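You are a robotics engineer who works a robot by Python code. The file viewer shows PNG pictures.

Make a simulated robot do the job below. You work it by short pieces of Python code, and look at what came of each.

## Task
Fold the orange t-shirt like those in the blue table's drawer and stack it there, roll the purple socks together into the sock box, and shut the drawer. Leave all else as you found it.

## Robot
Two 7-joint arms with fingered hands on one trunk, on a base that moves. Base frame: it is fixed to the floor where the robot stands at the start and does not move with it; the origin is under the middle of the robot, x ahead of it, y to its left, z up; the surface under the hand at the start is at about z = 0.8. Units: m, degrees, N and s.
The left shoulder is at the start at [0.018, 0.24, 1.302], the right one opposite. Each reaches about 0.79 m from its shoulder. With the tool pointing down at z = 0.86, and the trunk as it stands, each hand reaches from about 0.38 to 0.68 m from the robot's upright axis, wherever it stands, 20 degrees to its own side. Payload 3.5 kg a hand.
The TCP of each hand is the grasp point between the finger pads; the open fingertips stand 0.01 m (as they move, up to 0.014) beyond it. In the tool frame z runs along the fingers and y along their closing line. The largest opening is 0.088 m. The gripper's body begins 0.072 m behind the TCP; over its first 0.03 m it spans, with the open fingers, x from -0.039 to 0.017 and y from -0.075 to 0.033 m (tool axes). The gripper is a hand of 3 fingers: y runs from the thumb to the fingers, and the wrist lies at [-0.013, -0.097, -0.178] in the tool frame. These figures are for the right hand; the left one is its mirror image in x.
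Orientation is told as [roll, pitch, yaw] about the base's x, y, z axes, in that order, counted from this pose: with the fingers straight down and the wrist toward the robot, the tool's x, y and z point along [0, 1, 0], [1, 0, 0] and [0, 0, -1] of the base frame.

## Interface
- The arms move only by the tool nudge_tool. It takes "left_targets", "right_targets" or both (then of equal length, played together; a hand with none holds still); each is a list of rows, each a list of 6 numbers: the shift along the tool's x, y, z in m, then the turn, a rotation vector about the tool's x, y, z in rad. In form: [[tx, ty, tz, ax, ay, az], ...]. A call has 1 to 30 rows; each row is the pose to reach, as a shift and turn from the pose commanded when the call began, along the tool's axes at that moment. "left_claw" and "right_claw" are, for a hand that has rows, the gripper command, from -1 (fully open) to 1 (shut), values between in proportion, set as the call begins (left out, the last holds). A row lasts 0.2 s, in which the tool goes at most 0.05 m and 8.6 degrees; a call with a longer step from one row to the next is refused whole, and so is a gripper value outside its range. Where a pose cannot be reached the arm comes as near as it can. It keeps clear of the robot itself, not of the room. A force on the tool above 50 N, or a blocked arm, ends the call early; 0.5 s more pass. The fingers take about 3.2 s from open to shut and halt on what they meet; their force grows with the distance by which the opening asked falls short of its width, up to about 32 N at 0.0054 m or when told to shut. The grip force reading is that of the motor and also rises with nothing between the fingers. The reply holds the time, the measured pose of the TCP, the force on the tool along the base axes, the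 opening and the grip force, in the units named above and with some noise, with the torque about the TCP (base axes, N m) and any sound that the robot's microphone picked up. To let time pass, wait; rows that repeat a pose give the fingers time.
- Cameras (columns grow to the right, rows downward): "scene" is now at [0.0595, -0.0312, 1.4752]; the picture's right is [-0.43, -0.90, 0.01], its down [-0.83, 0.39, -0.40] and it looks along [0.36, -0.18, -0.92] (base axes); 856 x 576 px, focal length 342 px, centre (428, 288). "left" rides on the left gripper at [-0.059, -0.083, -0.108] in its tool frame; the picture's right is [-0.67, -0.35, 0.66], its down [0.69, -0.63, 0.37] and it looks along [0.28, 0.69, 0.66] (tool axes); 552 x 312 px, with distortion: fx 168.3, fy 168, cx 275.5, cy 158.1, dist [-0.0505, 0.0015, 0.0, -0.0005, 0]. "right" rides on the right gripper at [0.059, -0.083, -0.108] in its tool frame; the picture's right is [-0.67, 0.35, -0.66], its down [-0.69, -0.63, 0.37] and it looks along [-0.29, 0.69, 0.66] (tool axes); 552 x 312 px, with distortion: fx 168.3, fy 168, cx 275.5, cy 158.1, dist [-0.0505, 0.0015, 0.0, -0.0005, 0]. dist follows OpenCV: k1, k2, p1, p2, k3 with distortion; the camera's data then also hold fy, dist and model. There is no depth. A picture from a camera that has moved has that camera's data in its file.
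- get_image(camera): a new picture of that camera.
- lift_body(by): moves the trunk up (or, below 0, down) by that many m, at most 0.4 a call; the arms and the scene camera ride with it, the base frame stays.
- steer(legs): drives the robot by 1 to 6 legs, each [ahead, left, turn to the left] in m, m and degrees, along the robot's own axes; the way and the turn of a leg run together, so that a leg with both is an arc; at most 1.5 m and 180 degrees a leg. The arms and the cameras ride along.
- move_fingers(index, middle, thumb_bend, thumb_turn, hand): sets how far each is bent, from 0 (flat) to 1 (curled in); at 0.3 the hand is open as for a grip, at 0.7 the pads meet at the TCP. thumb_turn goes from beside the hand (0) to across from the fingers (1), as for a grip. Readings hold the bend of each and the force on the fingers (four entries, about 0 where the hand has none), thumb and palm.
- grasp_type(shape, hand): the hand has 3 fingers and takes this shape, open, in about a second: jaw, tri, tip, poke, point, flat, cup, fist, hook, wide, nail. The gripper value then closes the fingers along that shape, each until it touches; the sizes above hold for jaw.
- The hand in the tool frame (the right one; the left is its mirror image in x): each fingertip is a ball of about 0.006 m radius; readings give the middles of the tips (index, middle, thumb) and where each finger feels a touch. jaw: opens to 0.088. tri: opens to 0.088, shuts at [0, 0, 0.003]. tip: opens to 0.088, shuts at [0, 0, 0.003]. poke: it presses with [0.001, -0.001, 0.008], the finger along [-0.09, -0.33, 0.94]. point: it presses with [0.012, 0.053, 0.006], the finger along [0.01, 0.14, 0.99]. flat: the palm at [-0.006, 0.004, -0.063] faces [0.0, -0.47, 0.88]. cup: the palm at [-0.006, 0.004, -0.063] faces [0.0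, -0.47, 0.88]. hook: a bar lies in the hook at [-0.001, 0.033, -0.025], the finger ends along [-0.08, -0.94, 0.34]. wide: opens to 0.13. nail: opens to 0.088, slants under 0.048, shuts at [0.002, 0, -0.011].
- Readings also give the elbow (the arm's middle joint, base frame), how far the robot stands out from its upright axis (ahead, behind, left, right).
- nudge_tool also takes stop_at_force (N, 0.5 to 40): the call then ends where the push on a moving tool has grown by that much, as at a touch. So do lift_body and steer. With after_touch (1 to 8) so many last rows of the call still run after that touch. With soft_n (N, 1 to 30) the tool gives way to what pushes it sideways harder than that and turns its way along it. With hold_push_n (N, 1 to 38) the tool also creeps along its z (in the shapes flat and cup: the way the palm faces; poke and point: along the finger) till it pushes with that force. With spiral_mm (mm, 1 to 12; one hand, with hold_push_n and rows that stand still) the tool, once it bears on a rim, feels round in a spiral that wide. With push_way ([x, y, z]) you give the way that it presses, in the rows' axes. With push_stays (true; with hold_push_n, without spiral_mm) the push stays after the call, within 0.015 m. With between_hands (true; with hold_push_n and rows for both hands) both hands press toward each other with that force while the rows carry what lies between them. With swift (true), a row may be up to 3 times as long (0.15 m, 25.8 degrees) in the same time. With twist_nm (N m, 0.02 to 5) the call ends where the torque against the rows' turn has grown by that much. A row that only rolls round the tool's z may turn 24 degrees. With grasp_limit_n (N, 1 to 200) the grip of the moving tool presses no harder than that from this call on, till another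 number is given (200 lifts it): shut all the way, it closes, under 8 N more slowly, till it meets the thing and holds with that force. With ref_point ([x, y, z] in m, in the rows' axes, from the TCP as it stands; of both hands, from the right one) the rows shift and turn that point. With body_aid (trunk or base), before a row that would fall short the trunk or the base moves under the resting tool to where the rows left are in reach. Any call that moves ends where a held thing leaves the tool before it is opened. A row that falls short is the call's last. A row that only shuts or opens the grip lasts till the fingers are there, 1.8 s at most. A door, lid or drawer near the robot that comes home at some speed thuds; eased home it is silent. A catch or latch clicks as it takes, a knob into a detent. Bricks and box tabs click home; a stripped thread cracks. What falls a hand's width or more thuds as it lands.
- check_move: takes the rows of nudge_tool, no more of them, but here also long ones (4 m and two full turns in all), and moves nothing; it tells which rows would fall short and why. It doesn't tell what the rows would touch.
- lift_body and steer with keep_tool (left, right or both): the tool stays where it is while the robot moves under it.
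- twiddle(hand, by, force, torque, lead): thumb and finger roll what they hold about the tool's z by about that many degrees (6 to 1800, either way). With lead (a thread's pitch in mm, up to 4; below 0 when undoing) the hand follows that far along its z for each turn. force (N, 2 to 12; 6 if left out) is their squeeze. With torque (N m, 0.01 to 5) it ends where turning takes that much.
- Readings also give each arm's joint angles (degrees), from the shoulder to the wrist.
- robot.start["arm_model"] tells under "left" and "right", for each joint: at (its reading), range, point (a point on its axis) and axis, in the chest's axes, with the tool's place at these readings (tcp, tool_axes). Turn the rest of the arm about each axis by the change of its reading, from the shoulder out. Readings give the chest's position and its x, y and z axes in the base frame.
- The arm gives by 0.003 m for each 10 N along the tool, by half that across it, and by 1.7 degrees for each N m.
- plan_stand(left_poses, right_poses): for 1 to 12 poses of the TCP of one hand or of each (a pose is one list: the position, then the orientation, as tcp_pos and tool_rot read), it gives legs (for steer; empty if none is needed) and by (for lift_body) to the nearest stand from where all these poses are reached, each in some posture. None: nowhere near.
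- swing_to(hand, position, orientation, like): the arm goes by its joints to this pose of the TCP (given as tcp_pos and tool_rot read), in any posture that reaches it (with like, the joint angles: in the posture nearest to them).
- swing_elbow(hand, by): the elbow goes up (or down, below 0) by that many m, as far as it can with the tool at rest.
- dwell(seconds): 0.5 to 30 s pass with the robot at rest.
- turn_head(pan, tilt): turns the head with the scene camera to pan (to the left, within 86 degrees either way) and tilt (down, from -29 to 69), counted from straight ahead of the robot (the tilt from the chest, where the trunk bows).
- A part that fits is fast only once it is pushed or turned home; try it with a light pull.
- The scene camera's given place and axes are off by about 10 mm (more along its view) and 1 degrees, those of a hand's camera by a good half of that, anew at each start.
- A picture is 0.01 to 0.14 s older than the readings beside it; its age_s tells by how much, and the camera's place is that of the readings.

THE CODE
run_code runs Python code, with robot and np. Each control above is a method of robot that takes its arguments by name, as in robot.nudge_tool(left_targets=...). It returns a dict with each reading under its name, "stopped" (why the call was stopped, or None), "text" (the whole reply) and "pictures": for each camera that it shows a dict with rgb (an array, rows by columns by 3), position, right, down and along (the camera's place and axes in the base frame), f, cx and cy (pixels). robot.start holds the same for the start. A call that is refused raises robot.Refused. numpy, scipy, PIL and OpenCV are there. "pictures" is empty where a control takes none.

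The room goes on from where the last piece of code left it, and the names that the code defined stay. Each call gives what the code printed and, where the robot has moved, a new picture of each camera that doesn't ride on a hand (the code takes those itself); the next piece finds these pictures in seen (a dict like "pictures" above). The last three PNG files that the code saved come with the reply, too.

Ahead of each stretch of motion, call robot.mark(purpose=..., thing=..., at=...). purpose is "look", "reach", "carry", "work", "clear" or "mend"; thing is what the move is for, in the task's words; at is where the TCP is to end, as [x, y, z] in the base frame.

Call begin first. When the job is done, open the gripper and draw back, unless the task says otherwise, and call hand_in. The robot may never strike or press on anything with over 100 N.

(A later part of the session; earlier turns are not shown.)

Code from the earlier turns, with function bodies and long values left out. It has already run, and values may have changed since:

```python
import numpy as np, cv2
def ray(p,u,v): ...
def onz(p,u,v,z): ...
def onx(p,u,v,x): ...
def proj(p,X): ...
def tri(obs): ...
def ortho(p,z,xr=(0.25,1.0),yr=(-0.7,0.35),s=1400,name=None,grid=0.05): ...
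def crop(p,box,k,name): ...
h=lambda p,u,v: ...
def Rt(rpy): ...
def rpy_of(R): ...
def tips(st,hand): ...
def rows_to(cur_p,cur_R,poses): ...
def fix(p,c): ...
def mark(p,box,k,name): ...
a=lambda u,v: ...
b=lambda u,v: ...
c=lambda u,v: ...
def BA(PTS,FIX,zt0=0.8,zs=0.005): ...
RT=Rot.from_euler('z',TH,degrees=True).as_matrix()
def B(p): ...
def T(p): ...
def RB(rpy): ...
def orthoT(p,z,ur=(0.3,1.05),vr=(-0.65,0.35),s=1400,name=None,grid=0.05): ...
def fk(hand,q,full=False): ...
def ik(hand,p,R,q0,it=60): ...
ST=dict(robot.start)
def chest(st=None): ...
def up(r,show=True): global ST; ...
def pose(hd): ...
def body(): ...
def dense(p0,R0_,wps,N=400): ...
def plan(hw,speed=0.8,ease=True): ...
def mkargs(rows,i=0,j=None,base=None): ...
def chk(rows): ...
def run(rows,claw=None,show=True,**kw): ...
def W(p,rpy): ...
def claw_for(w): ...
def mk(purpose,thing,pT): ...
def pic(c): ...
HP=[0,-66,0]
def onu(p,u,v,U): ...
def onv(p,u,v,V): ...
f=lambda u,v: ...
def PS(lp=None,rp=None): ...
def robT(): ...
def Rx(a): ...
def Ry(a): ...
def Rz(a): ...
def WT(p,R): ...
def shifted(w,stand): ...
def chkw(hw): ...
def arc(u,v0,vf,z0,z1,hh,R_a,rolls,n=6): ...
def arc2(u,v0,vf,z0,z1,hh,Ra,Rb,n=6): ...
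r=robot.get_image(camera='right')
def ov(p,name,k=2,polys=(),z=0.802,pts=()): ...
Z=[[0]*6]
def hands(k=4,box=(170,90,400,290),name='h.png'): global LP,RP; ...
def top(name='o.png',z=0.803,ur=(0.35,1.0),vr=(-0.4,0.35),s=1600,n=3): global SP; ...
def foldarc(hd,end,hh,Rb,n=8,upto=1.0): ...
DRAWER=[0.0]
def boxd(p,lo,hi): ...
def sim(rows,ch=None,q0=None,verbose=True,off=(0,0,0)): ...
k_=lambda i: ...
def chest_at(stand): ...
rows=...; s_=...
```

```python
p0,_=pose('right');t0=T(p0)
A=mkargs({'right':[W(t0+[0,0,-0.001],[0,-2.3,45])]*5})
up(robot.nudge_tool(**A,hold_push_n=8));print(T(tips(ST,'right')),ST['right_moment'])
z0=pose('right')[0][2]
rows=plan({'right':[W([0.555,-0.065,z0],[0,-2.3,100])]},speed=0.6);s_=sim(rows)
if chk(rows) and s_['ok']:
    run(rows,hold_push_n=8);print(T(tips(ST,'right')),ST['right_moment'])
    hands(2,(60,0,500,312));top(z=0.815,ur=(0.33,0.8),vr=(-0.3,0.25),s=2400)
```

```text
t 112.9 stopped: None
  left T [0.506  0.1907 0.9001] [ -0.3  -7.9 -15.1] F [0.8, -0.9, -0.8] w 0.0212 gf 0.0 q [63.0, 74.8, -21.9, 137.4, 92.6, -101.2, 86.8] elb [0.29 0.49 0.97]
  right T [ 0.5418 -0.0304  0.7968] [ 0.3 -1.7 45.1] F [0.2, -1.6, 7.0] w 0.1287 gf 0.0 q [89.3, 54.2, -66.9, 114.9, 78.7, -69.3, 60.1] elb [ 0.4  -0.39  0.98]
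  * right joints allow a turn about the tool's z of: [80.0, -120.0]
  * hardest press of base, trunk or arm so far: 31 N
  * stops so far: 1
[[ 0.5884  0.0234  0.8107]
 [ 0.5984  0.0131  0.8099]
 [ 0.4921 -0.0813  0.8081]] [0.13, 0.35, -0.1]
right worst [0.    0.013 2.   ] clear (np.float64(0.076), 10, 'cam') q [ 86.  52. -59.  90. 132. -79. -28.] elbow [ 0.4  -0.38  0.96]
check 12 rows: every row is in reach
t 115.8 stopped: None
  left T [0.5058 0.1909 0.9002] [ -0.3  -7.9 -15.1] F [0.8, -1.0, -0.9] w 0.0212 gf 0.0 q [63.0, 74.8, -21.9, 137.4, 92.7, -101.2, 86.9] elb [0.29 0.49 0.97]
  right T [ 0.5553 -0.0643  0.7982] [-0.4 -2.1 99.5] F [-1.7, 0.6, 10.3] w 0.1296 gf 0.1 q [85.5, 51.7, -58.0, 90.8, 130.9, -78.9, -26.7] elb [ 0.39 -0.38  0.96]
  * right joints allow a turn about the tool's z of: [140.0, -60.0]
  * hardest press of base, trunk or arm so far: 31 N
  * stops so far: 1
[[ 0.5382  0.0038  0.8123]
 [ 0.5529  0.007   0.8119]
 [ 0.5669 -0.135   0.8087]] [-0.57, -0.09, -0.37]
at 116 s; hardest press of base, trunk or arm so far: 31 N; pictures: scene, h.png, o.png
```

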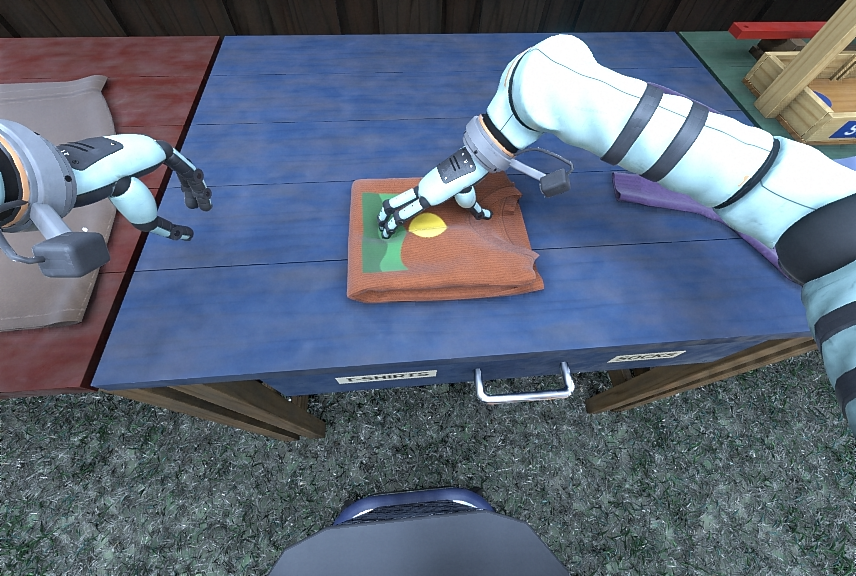

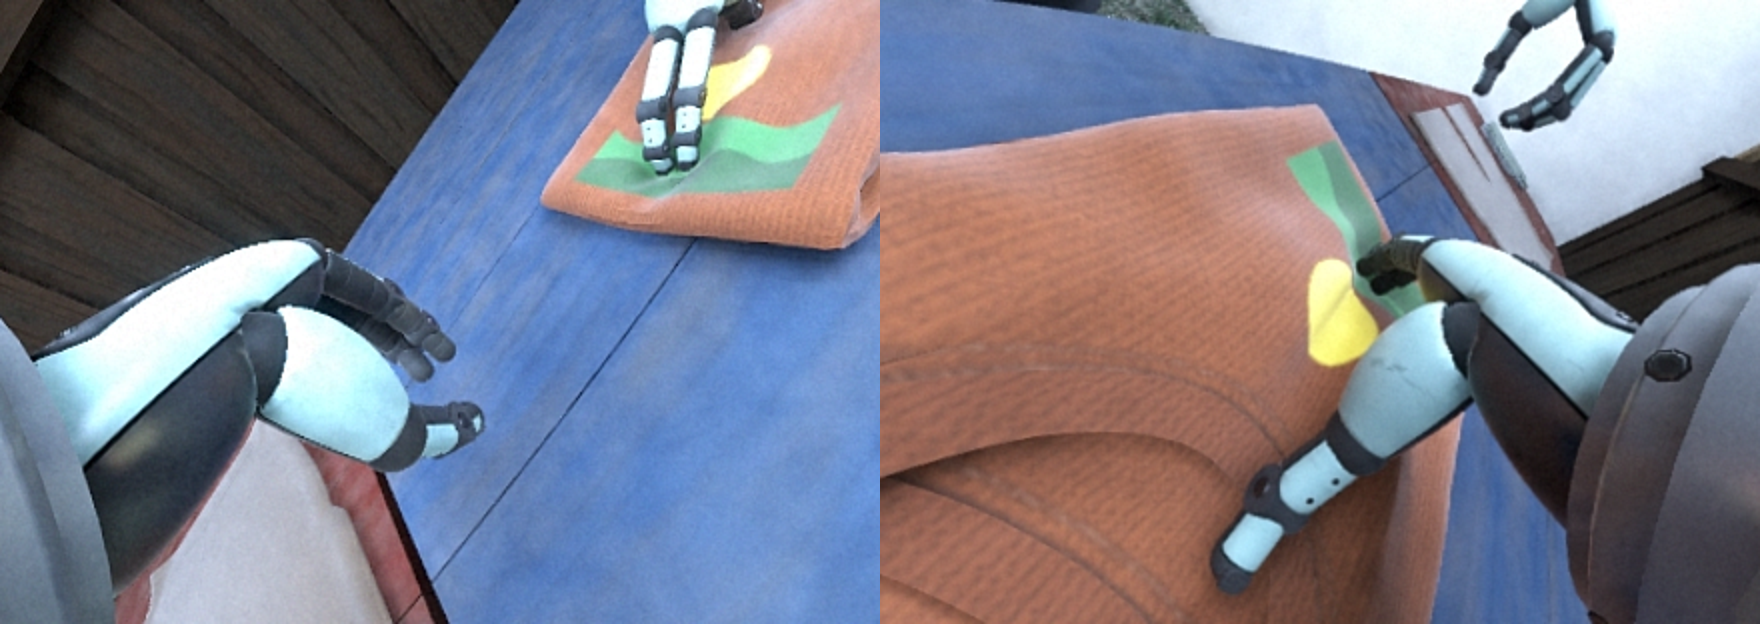

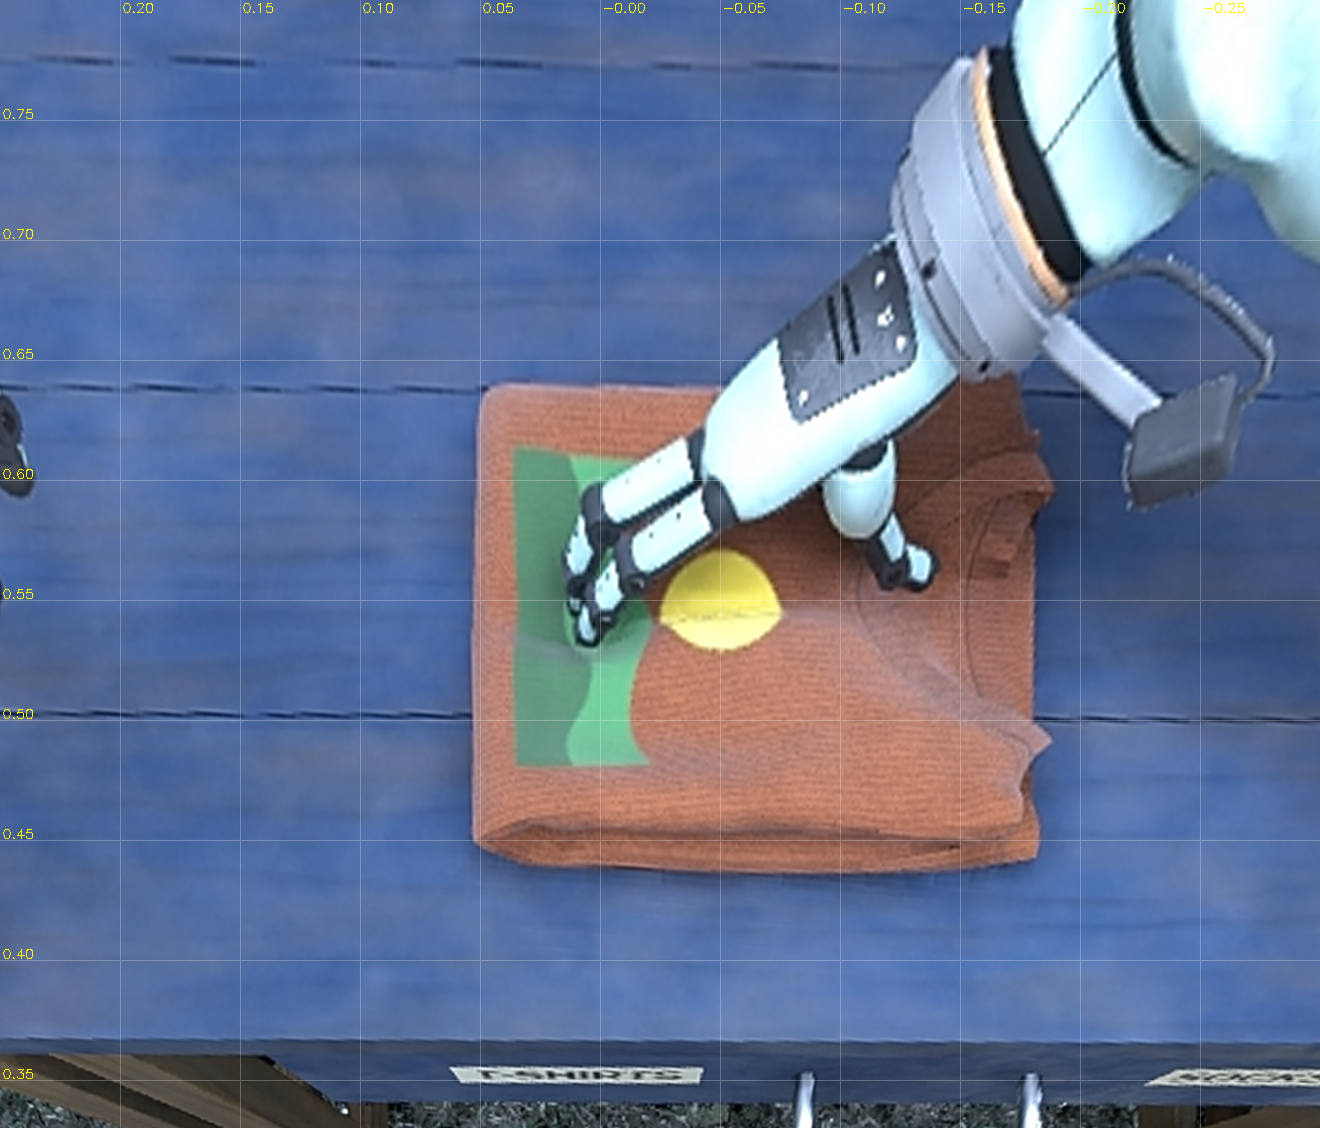

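```python
z0=pose('right')[0][2]
for end in ((0.53,-0.07),(0.53,-0.15),(0.53,0.0)):
  for y1 in (190,175):
    rows=plan({'right':[W([0.555,(end[1]-0.064)/2,z0],[0,-2,145]),W([end[0],end[1],z0],[0,-2,y1])]},speed=0.65);s_=sim(rows)
    print(end,y1,chkw(rows))
```

```text
right worst [ 0.02  10.246 17.   ] clear (np.float64(0.073), 10, 'elbow') q [ 101.   36.  -76.   71.  161. -131.  -81.] elbow [ 0.44 -0.28  1.  ]
(0.53, -0.07) 190 right hand would fall short: row 12, 13, 14, 15, 16, 17, 18 (row 12: joint 5 at its end (1 is at the shoulder); short by 0.003 m and 3.0 degrees; another posture of the arm reaches the last pose; with body_aid the robot looks for 
right worst [ 0.016  7.173 14.   ] clear (np.float64(0.073), 10, 'elbow') q [  97.   37.  -69.   70.  161. -129.  -69.] elbow [ 0.43 -0.3   0.98]
(0.53, -0.07) 175 right hand would fall short: row 12, 13, 14, 15 (row 12: joint 5 at its end (1 is at the shoulder); short by 0.004 m and 4.0 degrees; another posture of the arm reaches the last pose; with body_aid the robot looks for a place from
right worst [ 0.021  9.496 16.   ] clear (np.float64(0.073), 9, 'elbow') q [ 105.   50.  -86.   81.  161. -124.  -93.] elbow [ 0.42 -0.35  1.03]
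(0.53, -0.15) 190 right hand would fall short: row 11, 12, 13, 14, 15, 16, 17, 18 (row 11: joint 5 at its end (1 is at the shoulder); short by 0.003 m and 3.0 degrees; another posture of the arm reaches the last pose; with body_aid the robot looks 
right worst [ 0.017  8.543 14.   ] clear (np.float64(0.074), 9, 'elbow') q [  97.   52.  -75.   80.  161. -124.  -78.] elbow [ 0.41 -0.36  1.  ]
(0.53, -0.15) 175 right hand would fall short: row 11, 12, 13, 14, 15 (row 11: joint 5 at its end (1 is at the shoulder); short by 0.005 m and 3.0 degrees; another posture of the arm reaches the last pose; with body_aid the robot looks for a place 
right worst [ 0.022  8.856 17.   ] clear (np.float64(0.076), 11, 'elbow') q [ 102.   22.  -70.   56.  161. -137.  -76.] elbow [ 0.44 -0.21  0.98]
(0.53, 0.0) 190 right hand would fall short: row 13, 14, 15, 16, 17, 18 (row 13: joint 5 at its end (1 is at the shoulder); short by 0.003 m and 3.0 degrees; another posture of the arm reaches the last pose; with body_aid the robot looks for a pl
right worst [ 0.012  5.058 14.   ] clear (np.float64(0.075), 11, 'elbow') q [  98.   22.  -63.   57.  161. -137.  -62.] elbow [ 0.44 -0.22  0.96]
(0.53, 0.0) 175 right hand would fall short: row 13, 14, 15 (row 13: joint 5 at its end (1 is at the shoulder); short by 0.005 m and 3.0 degrees; another posture of the arm reaches the last pose; with body_aid the robot looks for a place from whi
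at 116 s; hardest press of base, trunk or arm so far: 31 N; pictures: scene
```

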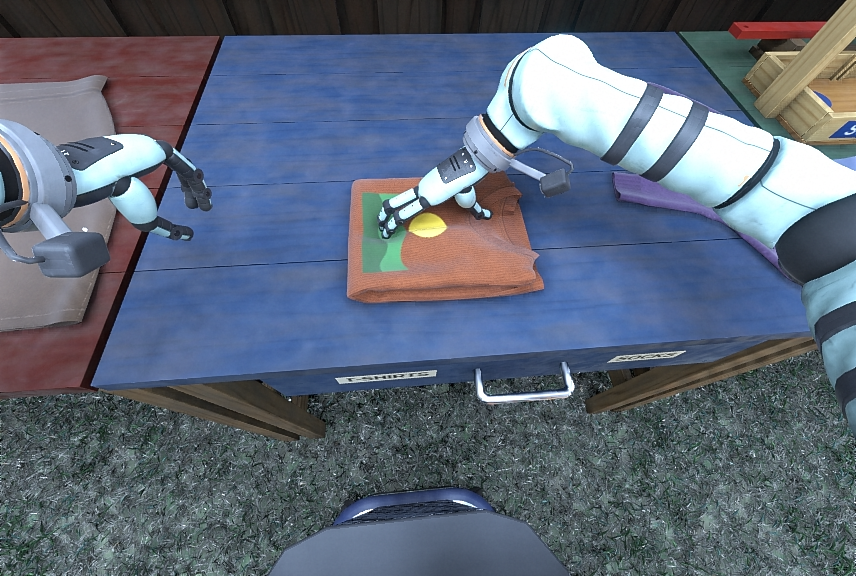

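```python
def elbowed(hd,by,q=None):
    cp,cR=chest();q=np.array(q if q is not None else ST[hd+'_joint angles'],float);p,R=fk(hd,q)
    ez=lambda q:(cp+cR@fk(hd,q,True)[2][3])[2]
    z0=ez(q)
    for _ in range(200):
        t,Rr,pts,axs=fk(hd,q,True);J=np.vstack([np.cross(axs,t-pts).T,axs.T]);n=np.linalg.svd(J)[2][-1]
        if (ez(q+n)-ez(q))*by<0:n=-n
        q,_,_=ik(hd,p,R,q+n*1.0)
        if abs(ez(q)-z0)>=abs(by):break
    return q
for by in (0.08,0.12,0.16):
    q=elbowed('right',by);print(by,q.round(0))
    rows=plan({'right':[W([0.555,-0.085,z0],[0,-2,145]),W([0.54,-0.11,z0],[0,-2,190])]},speed=0.65);s_=sim(rows,q0={'right':q})
```

```text
0.08 [104.  57. -87.  91. 146. -60. -43.]
right worst [ 0.021 10.444 16.   ] clear (np.float64(0.075), 10, 'elbow') q [ 102.   42.  -78.   73.  161. -130.  -86.] elbow [ 0.43 -0.31  1.01]
0.12 [ 115.   56. -104.   91.  158.  -52.  -55.]
right worst [ 0.021 10.444 16.   ] clear (np.float64(0.075), 10, 'elbow') q [ 102.   42.  -78.   73.  161. -130.  -86.] elbow [ 0.43 -0.31  1.01]
0.16 [ 121.   55. -112.   91.  166.  -49.  -62.]
right worst [ 0.021 10.444 16.   ] clear (np.float64(0.075), 10, 'elbow') q [ 102.   42.  -78.   73.  161. -130.  -86.] elbow [ 0.43 -0.31  1.01]
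at 116 s; hardest press of base, trunk or arm so far: 31 N; pictures: none, as the robot has not moved
```

```python
for roll in (-12,-6,6,12):
    w=[]
    for k,(y,u,v) in enumerate(((125,0.556,-0.075),(150,0.555,-0.085),(170,0.548,-0.10),(190,0.54,-0.11))):
        rl=roll*(0.7 if k==0 else 1)
        w.append(WT([u,v,z0],Rt([0,-2,y])@Ry(rl)))
    rows=plan({'right':w},speed=0.65);s_=sim(rows);print(roll,chkw(rows))
```

```text
right worst [ 0.019 10.33  17.   ] clear (np.float64(0.064), 17, 'cam') q [  95.   45.  -68.   74.  161. -129.  -91.] elbow [ 0.42 -0.34  0.98]
-12 right hand would fall short: row 14, 15, 16, 17, 18 (row 14: joint 5 at its end (1 is at the shoulder); short by 0.004 m and 6.0 degrees; another posture of the arm reaches the last pose; with body_aid the robot looks for a place 
right worst [ 0.018 10.383 17.   ] clear (np.float64(0.071), 9, 'cam') q [  98.   44.  -73.   74.  161. -130.  -88.] elbow [ 0.43 -0.32  0.99]
-6 right hand would fall short: row 13, 14, 15, 16, 17, 18 (row 13: joint 5 at its end (1 is at the shoulder); short by 0.005 m and 5.0 degrees; another posture of the arm reaches the last pose; with body_aid the robot looks for a pl
right worst [ 0.02  11.191 16.   ] clear (np.float64(0.075), 9, 'elbow') q [ 105.   40.  -83.   73.  161. -131.  -82.] elbow [ 0.43 -0.3   1.02]
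6 right hand would fall short: row 11, 12, 13, 14, 15, 16, 17, 18 (row 11: joint 5 at its end (1 is at the shoulder); short by 0.004 m and 7.0 degrees; another posture of the arm reaches the last pose; with body_aid the robot looks 
right worst [ 0.026 12.003 14.   ] clear (np.float64(0.068), 7, 'elbow') q [ 108.   38.  -88.   71.  161. -131.  -81.] elbow [ 0.44 -0.28  1.03]
12 right hand would fall short: row 10, 11, 12, 13, 14, 15, 16, 17, 18 (row 10: joint 5 at its end (1 is at the shoulder); short by 0.004 m and 8.0 degrees; another posture of the arm reaches the last pose; with body_aid the robot lo
at 116 s; hardest press of base, trunk or arm so far: 31 N; pictures: scene
```

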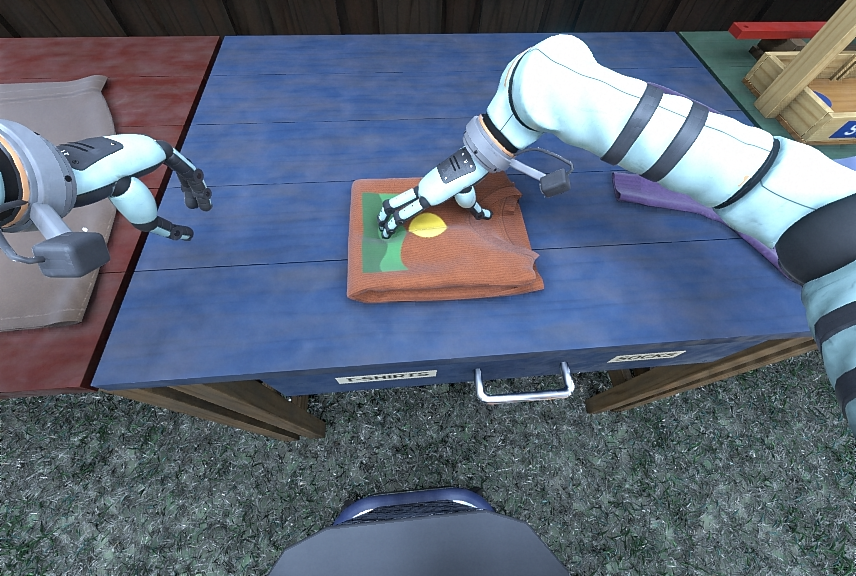

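```python
best=None
for y1 in (172,168,164,160,156):
    w=[WT([0.556,-0.058,z0],Rt([0,-2,130])@Ry(-6)),WT([0.548,-0.035,z0],Rt([0,-2,y1])@Ry(-9))]
    rows=plan({'right':w},speed=0.65);t_=chkw(rows);print(y1,t_[:80])
    if 'every row' in t_: best=rows;break
s_=sim(best)
if s_['ok']:
    mk('work','orange t-shirt',[0.548,-0.035,0.798])
    run(best,hold_push_n=8);print(T(tips(ST,'right')))
    hands(2,(60,0,500,312));top(z=0.815,ur=(0.33,0.8),vr=(-0.3,0.25),s=2400)
```

```text
172 every row is in reach
right worst [ 0.004  1.922 14.   ] clear (np.float64(0.068), 14, 'cam') q [  91.   28.  -51.   62.  161. -141.  -62.] elbow [ 0.43 -0.26  0.94]
t 119.3 stopped: None
  left T [0.5058 0.191  0.9002] [ -0.3  -7.9 -15.1] F [0.6, 0.1, 0.2] w 0.0212 gf 0.0 q [63.0, 74.9, -21.8, 137.5, 92.7, -101.2, 86.9] elb [0.29 0.49 0.97]
  right T [ 0.5496 -0.0384  0.7982] [ -9.4  -1.8 169.7] F [-0.3, -1.4, 8.2] w 0.1298 gf 0.0 q [95.3, 30.5, -60.2, 61.1, 164.3, -133.7, -68.1] elb [ 0.43 -0.27  0.96]
  * right hand out of reach, approached as far as the arm can: row 15 (row 15: joint 5 at its end (1 is at the shoulder); short by 0.002 m and 3.0 degrees)
  * right joints allow a turn about the tool's z of: [210.0, 0.0]
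  * hardest press of base, trunk or arm so far: 31 N
  * stops so far: 1
[[ 0.4796 -0.0327  0.8123]
 [ 0.4806 -0.0179  0.8129]
 [ 0.6196 -0.0535  0.8088]]
at 119 s; hardest press of base, trunk or arm so far: 31 N; pictures: scene, h.png, o.png
```

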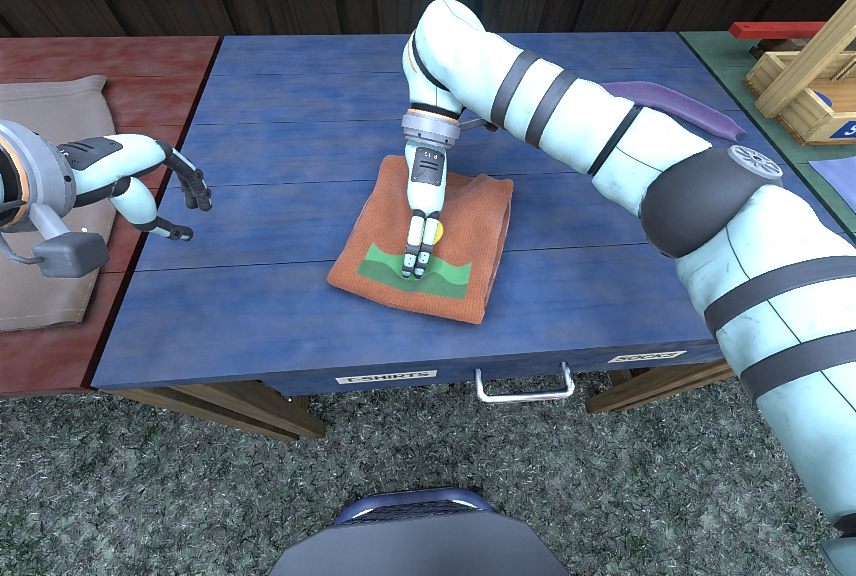

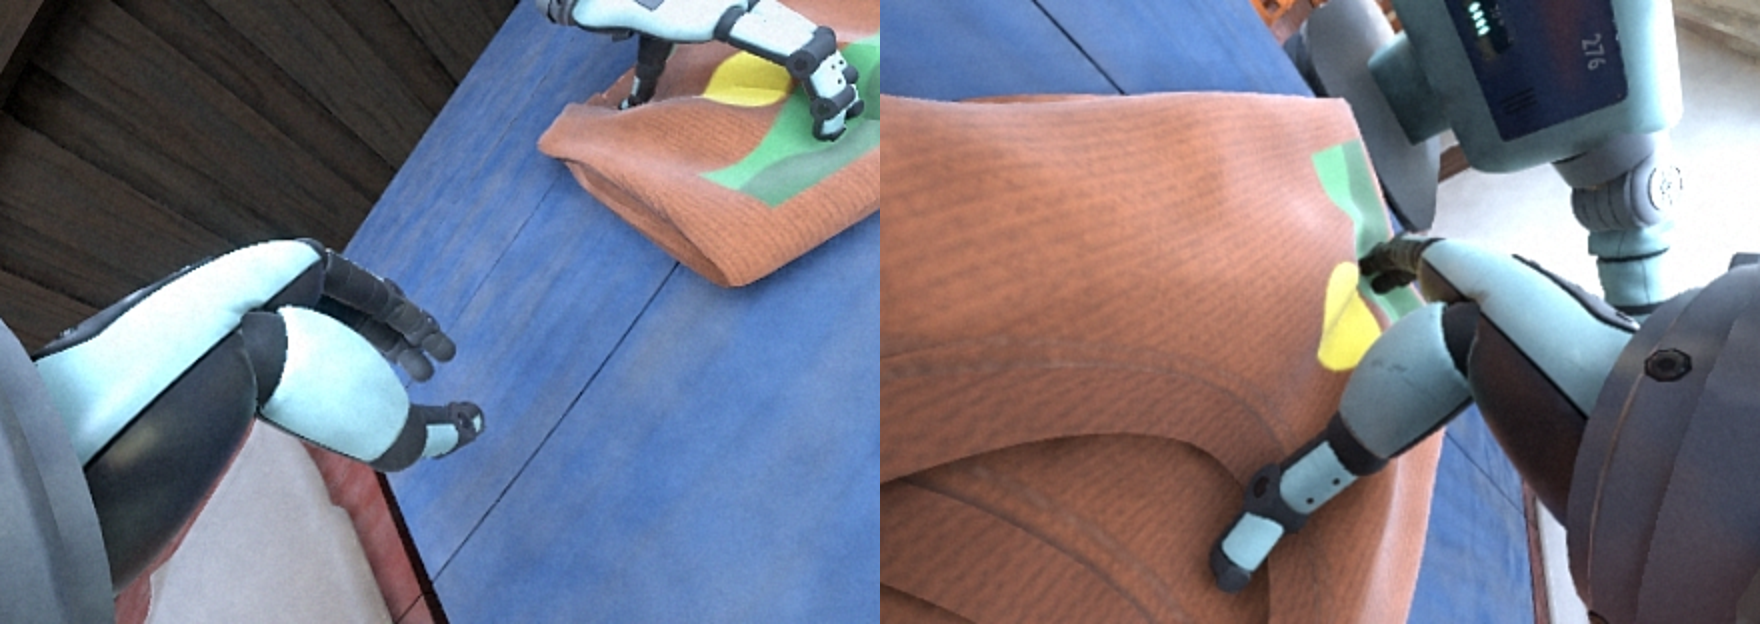

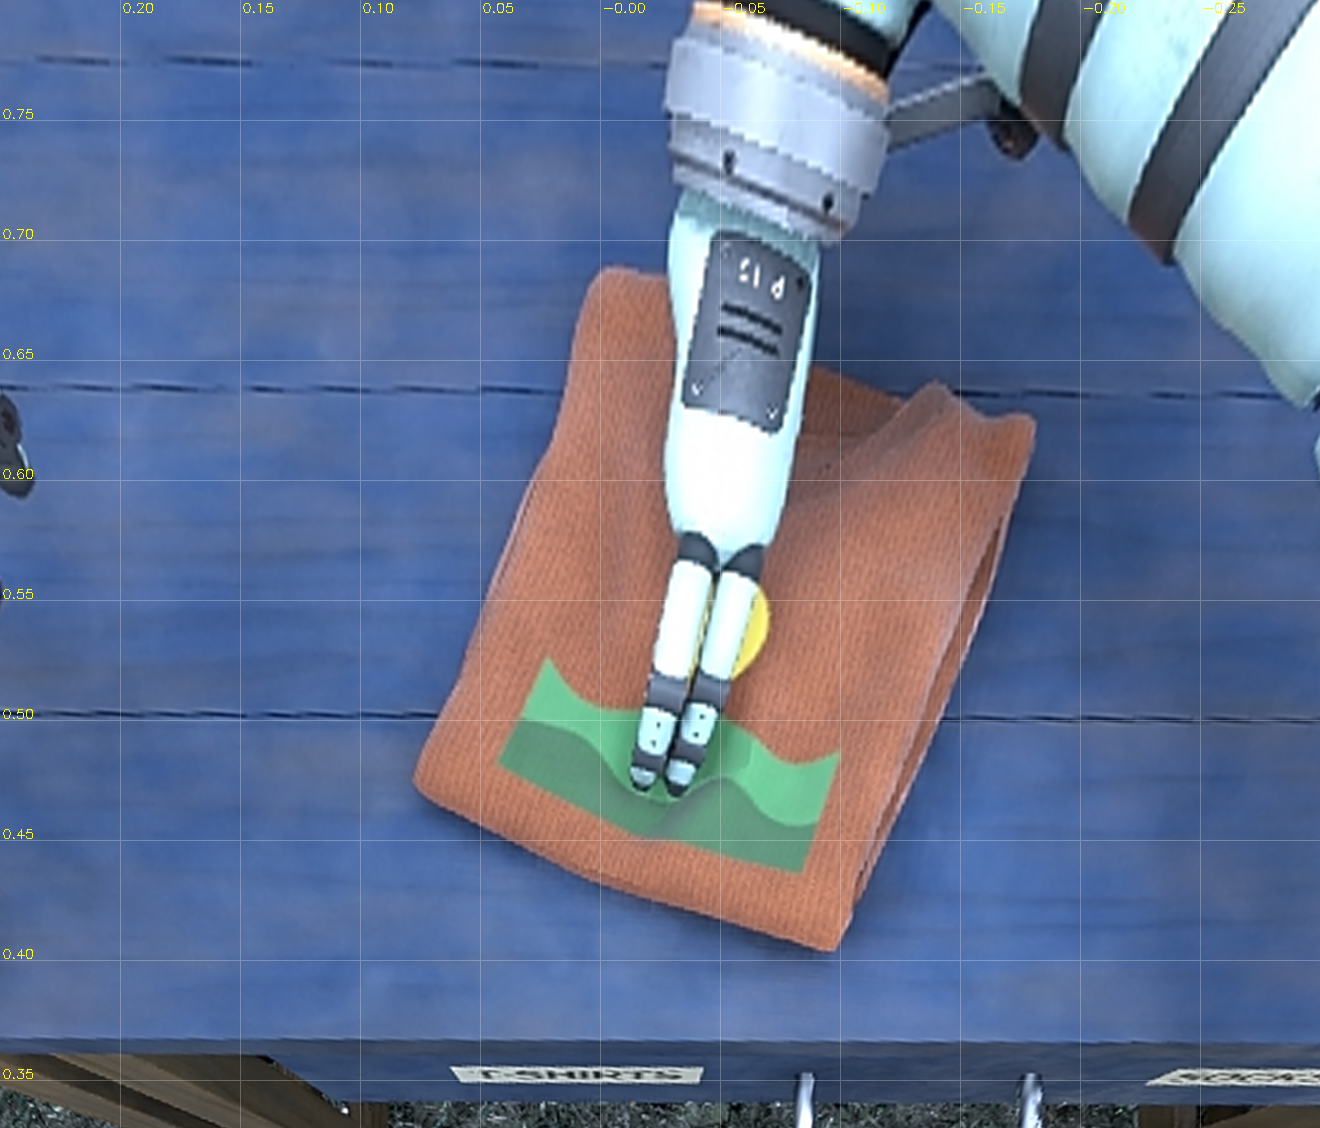

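```python
mk('clear','orange t-shirt',[0.56,-0.165,0.88])
w=[WT([0.548,-0.038,0.835],Rt([0,-2,165])@Ry(-8)),W([0.55,-0.06,0.875],[0,0,125]),W([0.58,-0.13,0.89],[0,-10,55]),W([0.62,-0.165,0.88],[0,-35,5])]
rows=plan({'right':w},speed=0.9);s_=sim(rows)
if chk(rows) and s_['ok']:
    run(rows)
    top(z=0.815,ur=(0.33,0.8),vr=(-0.3,0.25),s=2400)
```

```text
right worst [0.005 2.259 0.   ] clear (np.float64(0.008), 23, 'elbow') q [ 54.  50. -26. 127.  36. -90.  81.] elbow [ 0.32 -0.42  0.85]
check 24 rows: right hand would fall short: row 1, 2 (row 1: joint 5 at its end (1 is at the shoulder); short by 0.023 m and 2.0 degrees; another posture of the arm reaches the last pose; with body_aid the robot looks for a place from which the rows are in reach)
at 119 s; hardest press of base, trunk or arm so far: 31 N; pictures: scene
```

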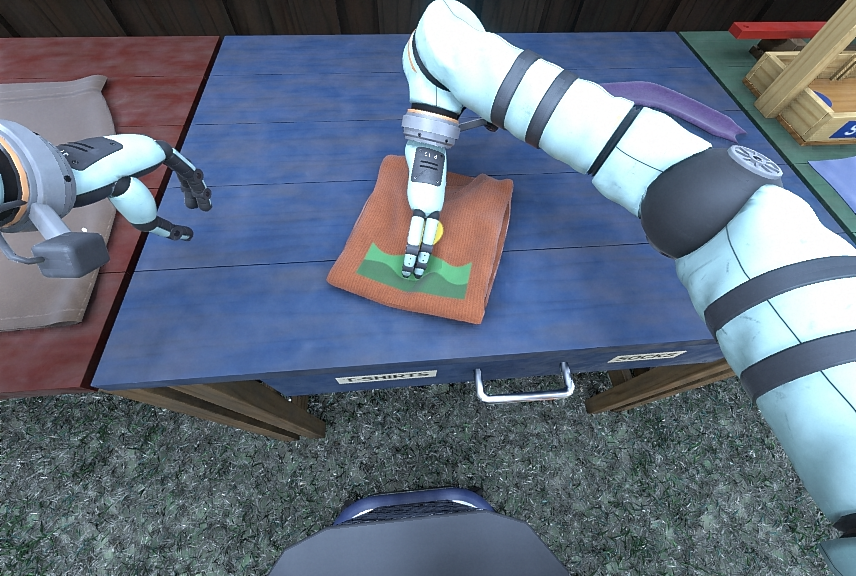

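```python
for y1,rl in ((163,-14),(160,-14),(157,-12)):
    w=[WT([0.549,-0.038,0.826],Rt([0,-2,y1])@Ry(rl)),WT([0.55,-0.05,0.865],Rt([0,-2,125])@Ry(-8)),W([0.57,-0.11,0.89],[0,-4,65]),W([0.60,-0.16,0.89],[0,-14,15])]
    rows=plan({'right':w},speed=0.9);s_=sim(rows)
    if chk(rows) and s_['ok']:
        run(rows)
        top(z=0.815,ur=(0.33,0.8),vr=(-0.3,0.25),s=2400);break
```

```text
right worst [0.001 0.54  0.   ] clear (np.float64(0.072), 1, 'elbow') q [ 75.  67. -40. 121.  74. -87.  80.] elbow [ 0.34 -0.45  0.97]
check 22 rows: every row is in reach
t 124.1 stopped: None
  left T [0.5064 0.1904 0.8999] [ -0.3  -7.8 -15.1] F [1.6, 0.0, -0.3] w 0.0212 gf 0.1 q [63.0, 74.8, -21.8, 137.5, 92.7, -101.2, 86.9] elb [0.29 0.49 0.97]
  right T [ 0.6005 -0.1582  0.8886] [  0.3 -13.4  15.5] F [1.0, -1.7, 2.5] w 0.1296 gf 0.1 q [77.2, 67.4, -42.4, 120.9, 75.0, -86.1, 79.7] elb [ 0.34 -0.46  0.97]
  * right joints allow a turn about the tool's z of: [60.0, -140.0]
  * hardest press of base, trunk or arm so far: 31 N
  * stops so far: 1
at 124 s; hardest press of base, trunk or arm so far: 31 N; pictures: scene, o.png
```

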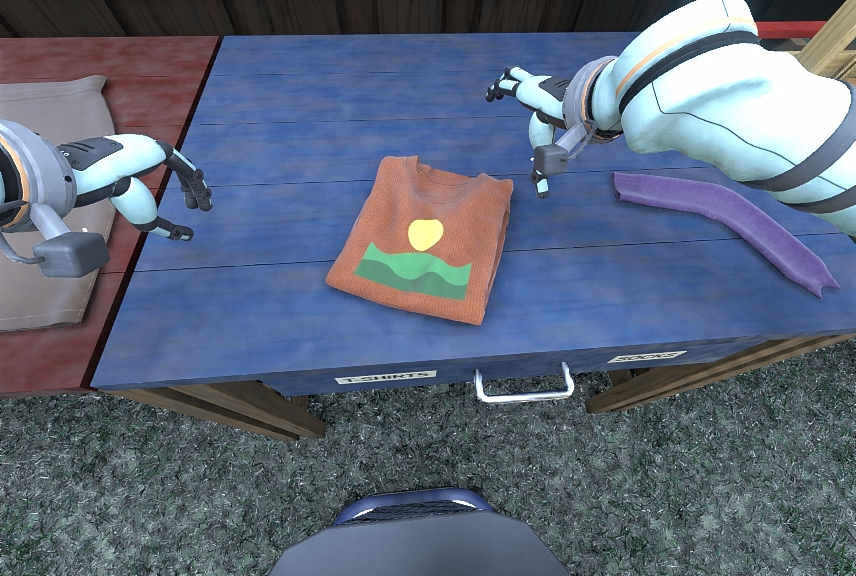

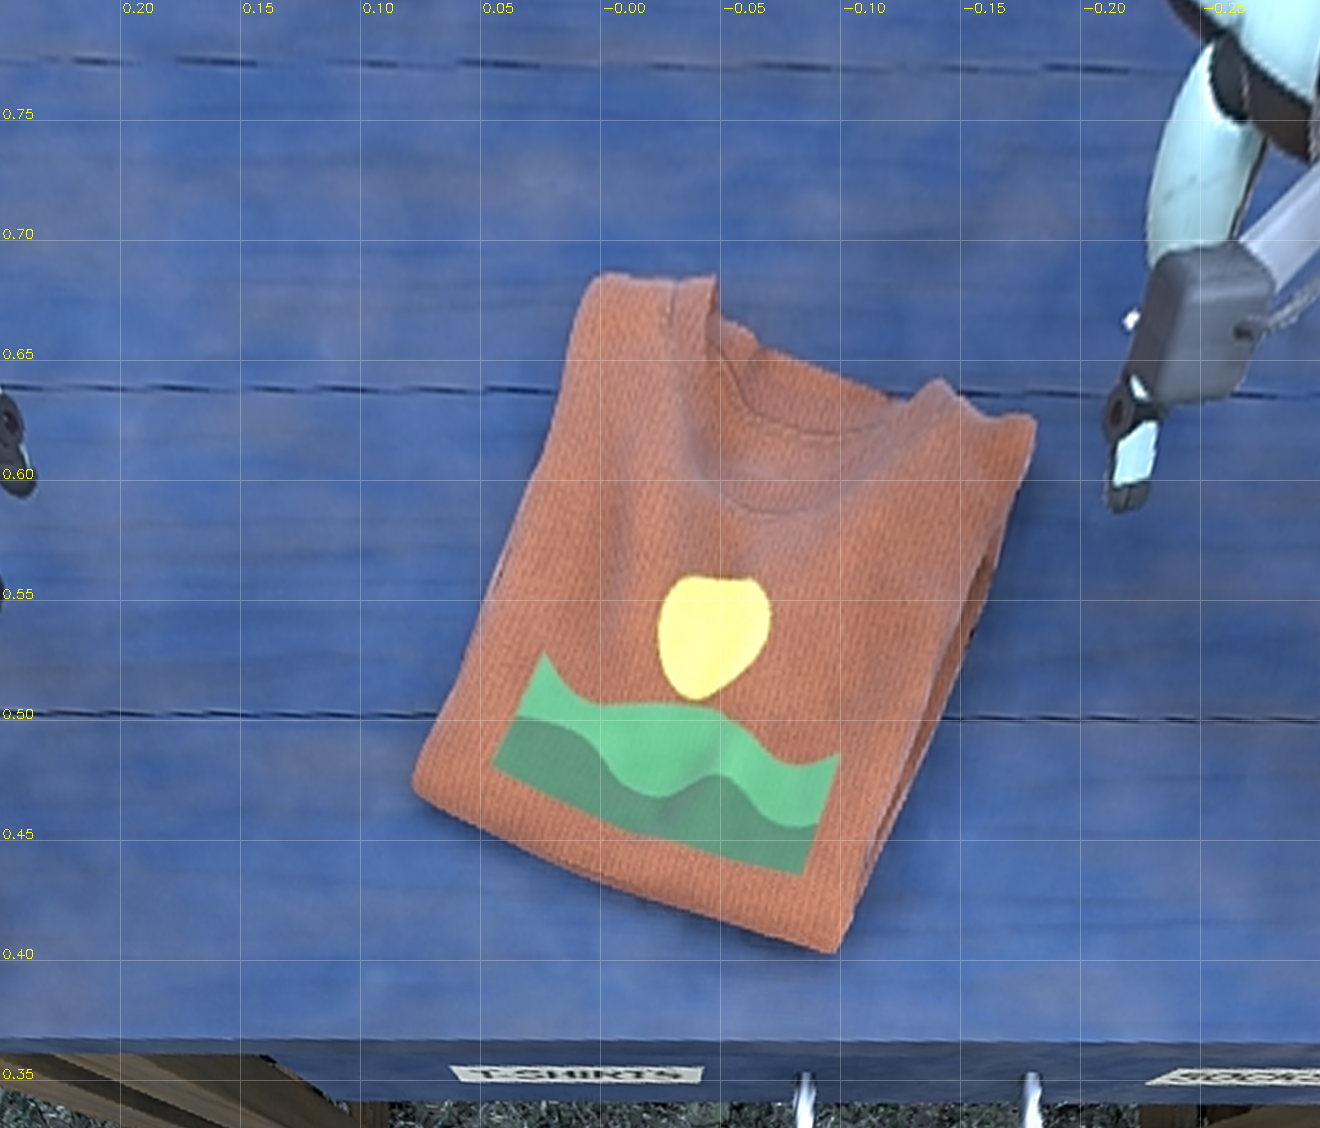

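```python
mk('reach','drawer handle',[0.352,-0.163,0.7135])
up(robot.grasp_type(shape='jaw',hand='right'),False)
up(robot.steer(legs=[[-0.415,0.0,0.0]]),False);print(robT())
w=[W([0.235,-0.163,0.78],[0,-50,3]),W([0.30,-0.163,0.731],HP),W([0.3515,-0.163,0.7135],HP)]
rows=plan({'right':w},speed=0.75)
pull=[W([0.3515-0.03*i,-0.163,0.7125],HP) for i in range(1,14)]
s_=sim({'right':rows['right']});sim({'right':rows['right']+pull});chk({'right':rows['right']+pull})
if chk(rows) and s_['ok']:
    run(rows,claw={'right':claw_for(0.046)})
    mark(pic('right'),(100,50,400,312),3,'a.png')
```

```text
(array([-0.4088, -0.003 ]), -0.2999999999999998)
right worst [0.    0.038 9.   ] clear (np.float64(0.101), 10, 'cam') q [ 59.  30. -52.  63. -60. -56. 142.] elbow [-0.07 -0.32  0.8 ]
right worst [0.    0.038 9.   ] clear (np.float64(0.101), 10, 'cam') q [  7.  46. -63. 128. -73. -89. 129.] elbow [-0.33 -0.44  0.77]
check 24 rows: every row is in reach
check 11 rows: every row is in reach
t 131.1 stopped: None
  left T [0.0926 0.19   0.8998] [ -0.3  -7.8 -15.4] F [2.0, 1.9, 1.1] w 0.0212 gf 0.0 q [63.0, 74.9, -21.8, 137.5, 92.7, -101.2, 86.9] elb [-0.12  0.49  0.97]
  right T [ 0.3524 -0.162   0.7134] [ -0.4 -65.9   0.2] F [0.5, 1.1, 1.3] w 0.0462 gf 0.0 q [59.3, 30.6, -53.5, 63.2, -57.9, -57.4, 141.8] elb [-0.07 -0.33  0.8 ]
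  * right joints allow a turn about the tool's z of: [110.0, -140.0]
  * hardest press of base, trunk or arm so far: 31 N
  * stops so far: 1
at 131 s; hardest press of base, trunk or arm so far: 31 N; pictures: scene, a.png
```

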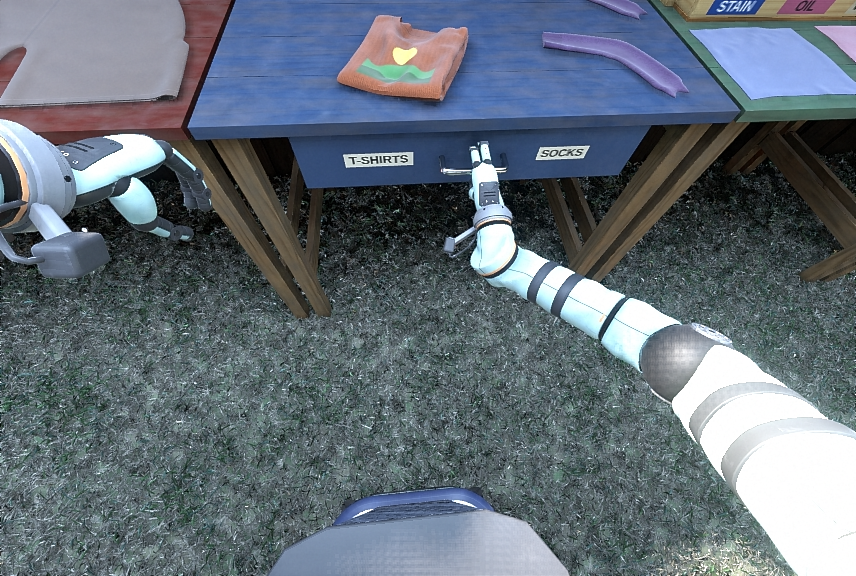

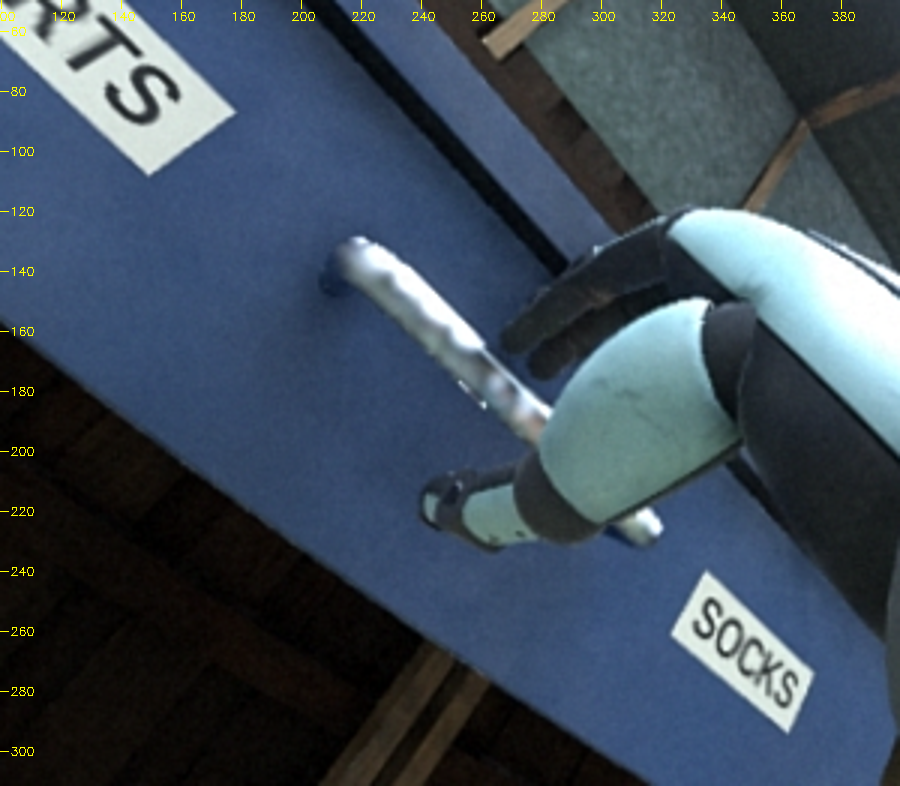

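```python
up(robot.nudge_tool(right_targets=Z,right_claw=1),False)
mk('work','drawer',[-0.005,-0.163,0.712])
p0,Rr=pose('right');t0=T(p0);H0=t0.copy()
run(plan({'right':[(B(t0+[-0.275,0,0]),Rr)]},speed=0.45),soft_n=10)
p0,Rr=pose('right');t0=T(p0)
run({'right':[(B(t0+[-0.005*i,0,0]),Rr) for i in range(1,17)]},stop_at_force=12)
DRAWER[0]=H0[0]-T(pose('right')[0])[0];print('open',DRAWER)
top(z=0.695,ur=(0.0,0.5),vr=(-0.55,0.2),s=2000)
```

```text
t 136.5 stopped: None
  left T [0.0934 0.1903 0.8993] [ -0.3  -7.8 -15.3] F [0.8, 1.9, 0.8] w 0.0212 gf 0.1 q [63.1, 74.9, -21.8, 137.5, 92.7, -101.2, 86.9] elb [-0.12  0.49  0.97]
  right T [ 0.0782 -0.1621  0.7105] [ -0.3 -65.9   0.1] F [5.2, 6.8, -4.2] w 0.0 gf 32.2 q [18.7, 41.3, -51.4, 118.5, -63.2, -75.8, 123.8] elb [-0.27 -0.42  0.75]
  * right joints allow a turn about the tool's z of: [90.0, -260.0]
  * hardest press of base, trunk or arm so far: 31 N
  * stops so far: 1
t 140.5 stopped: stopped in row 16 (right hand): the force on the tool changed by as much as was asked; the commanded pose now lies on the row's line, as far along as the tool got
  left T [0.0935 0.1902 0.8989] [ -0.3  -7.8 -15.4] F [2.6, 0.1, 1.6] w 0.0212 gf 0.0 q [62.9, 74.7, -21.9, 137.4, 92.5, -101.2, 86.7] elb [-0.12  0.49  0.97]
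  right T [ 0.0059 -0.1621  0.7102] [ -0.2 -66.   -0.1] F [6.2, 3.9, -0.8] w 0.0 gf 32.2 q [9.4, 42.8, -56.0, 124.8, -70.7, -81.0, 125.6] elb [-0.32 -0.43  0.76]
  * right joints allow a turn about the tool's z of: [90.0, -90.0]
  * hardest press of base, trunk or arm so far: 31 N
  * stops so far: 1
  * stopped in row 16 (right hand): the force on the tool changed by as much as was asked; the commanded pose now lies on the row's line, as far along as the tool got
open [np.float64(0.3475281781870331)]
at 141 s; hardest press of base, trunk or arm so far: 31 N; pictures: scene, o.png
```

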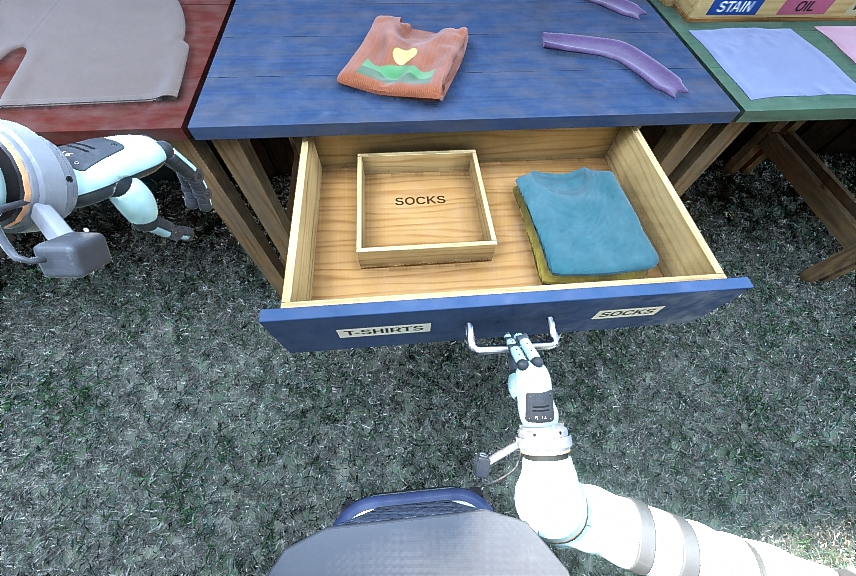

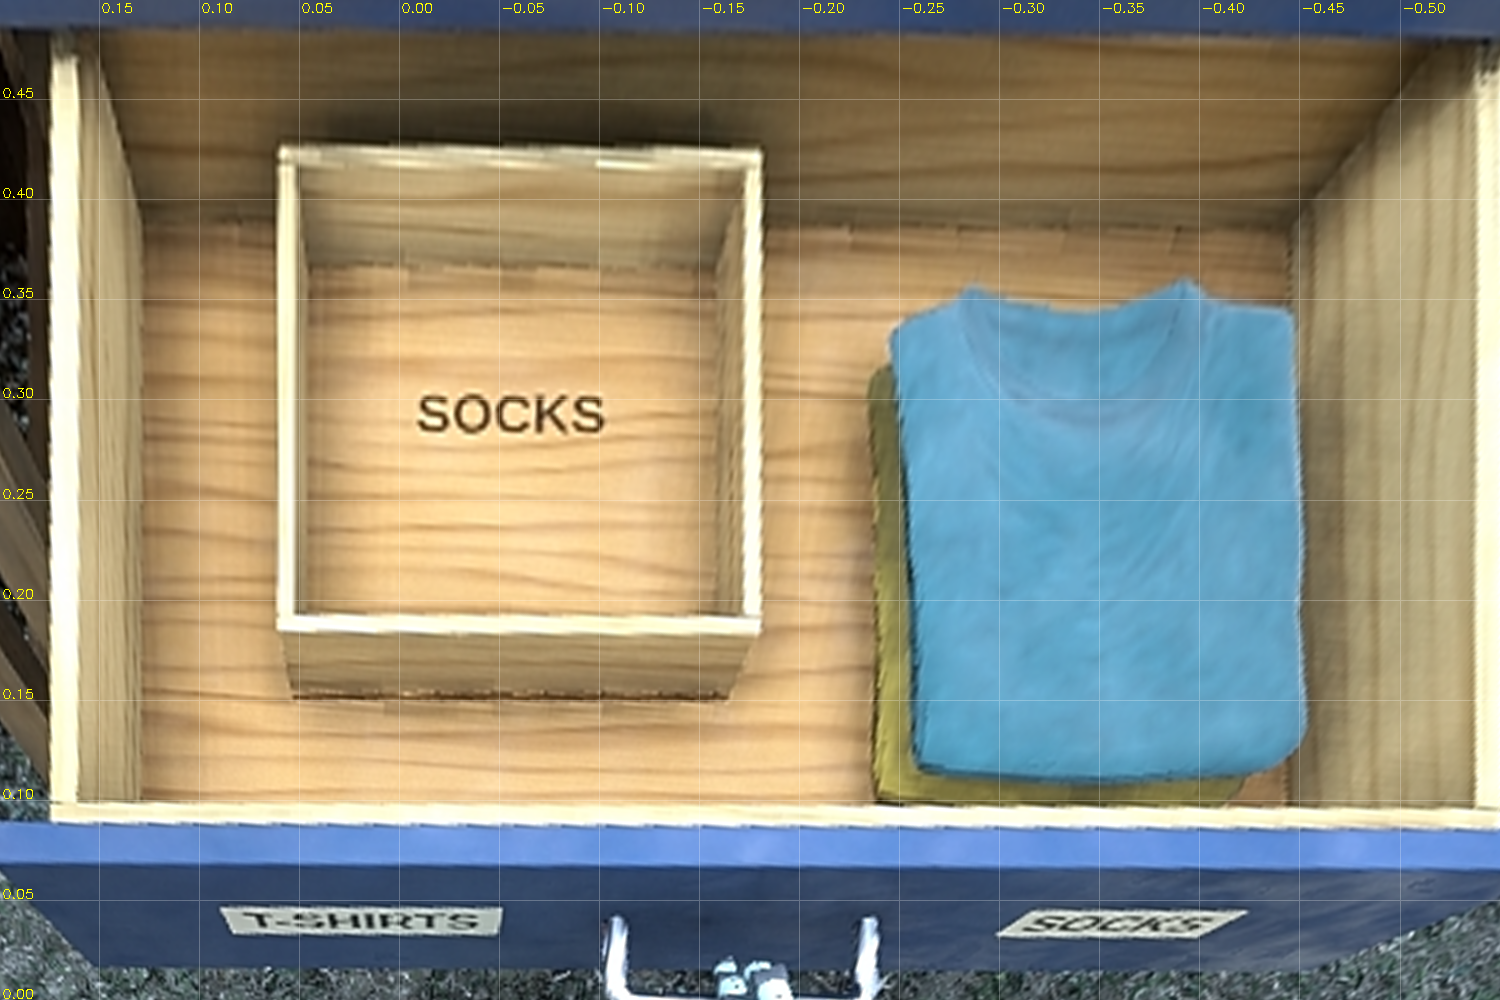

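```python
SD1=SP
mk('clear','drawer handle',[-0.025,-0.163,0.725])
up(robot.nudge_tool(right_targets=Z,right_claw=claw_for(0.04)),False);print(ST['right_grip_width'])
STAND=(-0.228,0.0)
PL=([0.482,0.052],[0,-5,-35]);PR=([0.429,-0.084],[0,-5,-7])
pl,Rl=pose('left')
wl=[(pl+RT@[0.01,0,0],Rl),(pl+RT@[0.05,-0.015,0],Rl),W([0.21,0.11,0.895],[0,-7,-25])]+shifted([W(PL[0]+[0.875],PL[1])],STAND)
wr=[W([-0.027,-0.163,0.724],[0,-64,0]),W([-0.025,-0.16,0.80],[0,-48,0]),W([0.09,-0.13,0.875],[0,-22,-3])]+shifted([W(PR[0]+[0.875],PR[1])],STAND)
rows=plan({'left':wl,'right':wr},speed=0.85);s_=sim(rows)
if chk(rows) and s_['ok'] and ST['right_grip_width']>0.03:
    mk('reach','orange t-shirt',PR[0]+[0.815])
    run(rows,claw={'left':claw_for(0.04)})
    print(PS([(PL[0]+[0.815],PL[1])],[(PR[0]+[0.815],PR[1])]))
```

```text
0.0401
left worst [0.    0.011 0.   ] clear (np.float64(0.142), 11, 'elbow') q [ 87.  33. -35.  73.  81. -87.  35.] elbow [0.01 0.29 0.94]
right worst [ 0.089 13.63   4.   ] clear (np.float64(0.024), 11, 'elbow') q [  75.  -14.   15.   93.   13. -124.   49.] elbow [-0.06 -0.11  0.84]
check 12 rows: right hand would fall short: row 3, 4, 5, 6, 7, 8, 9, 10, 11, 12 (row 3: joint 4 at its end (1 is at the shoulder); short by 0.018 m and 3.0 degrees; another posture of the arm reaches the last pose; with body_aid the robot looks for a place from which the rows are in reach)
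at 143 s; hardest press of base, trunk or arm so far: 31 N; pictures: scene
```

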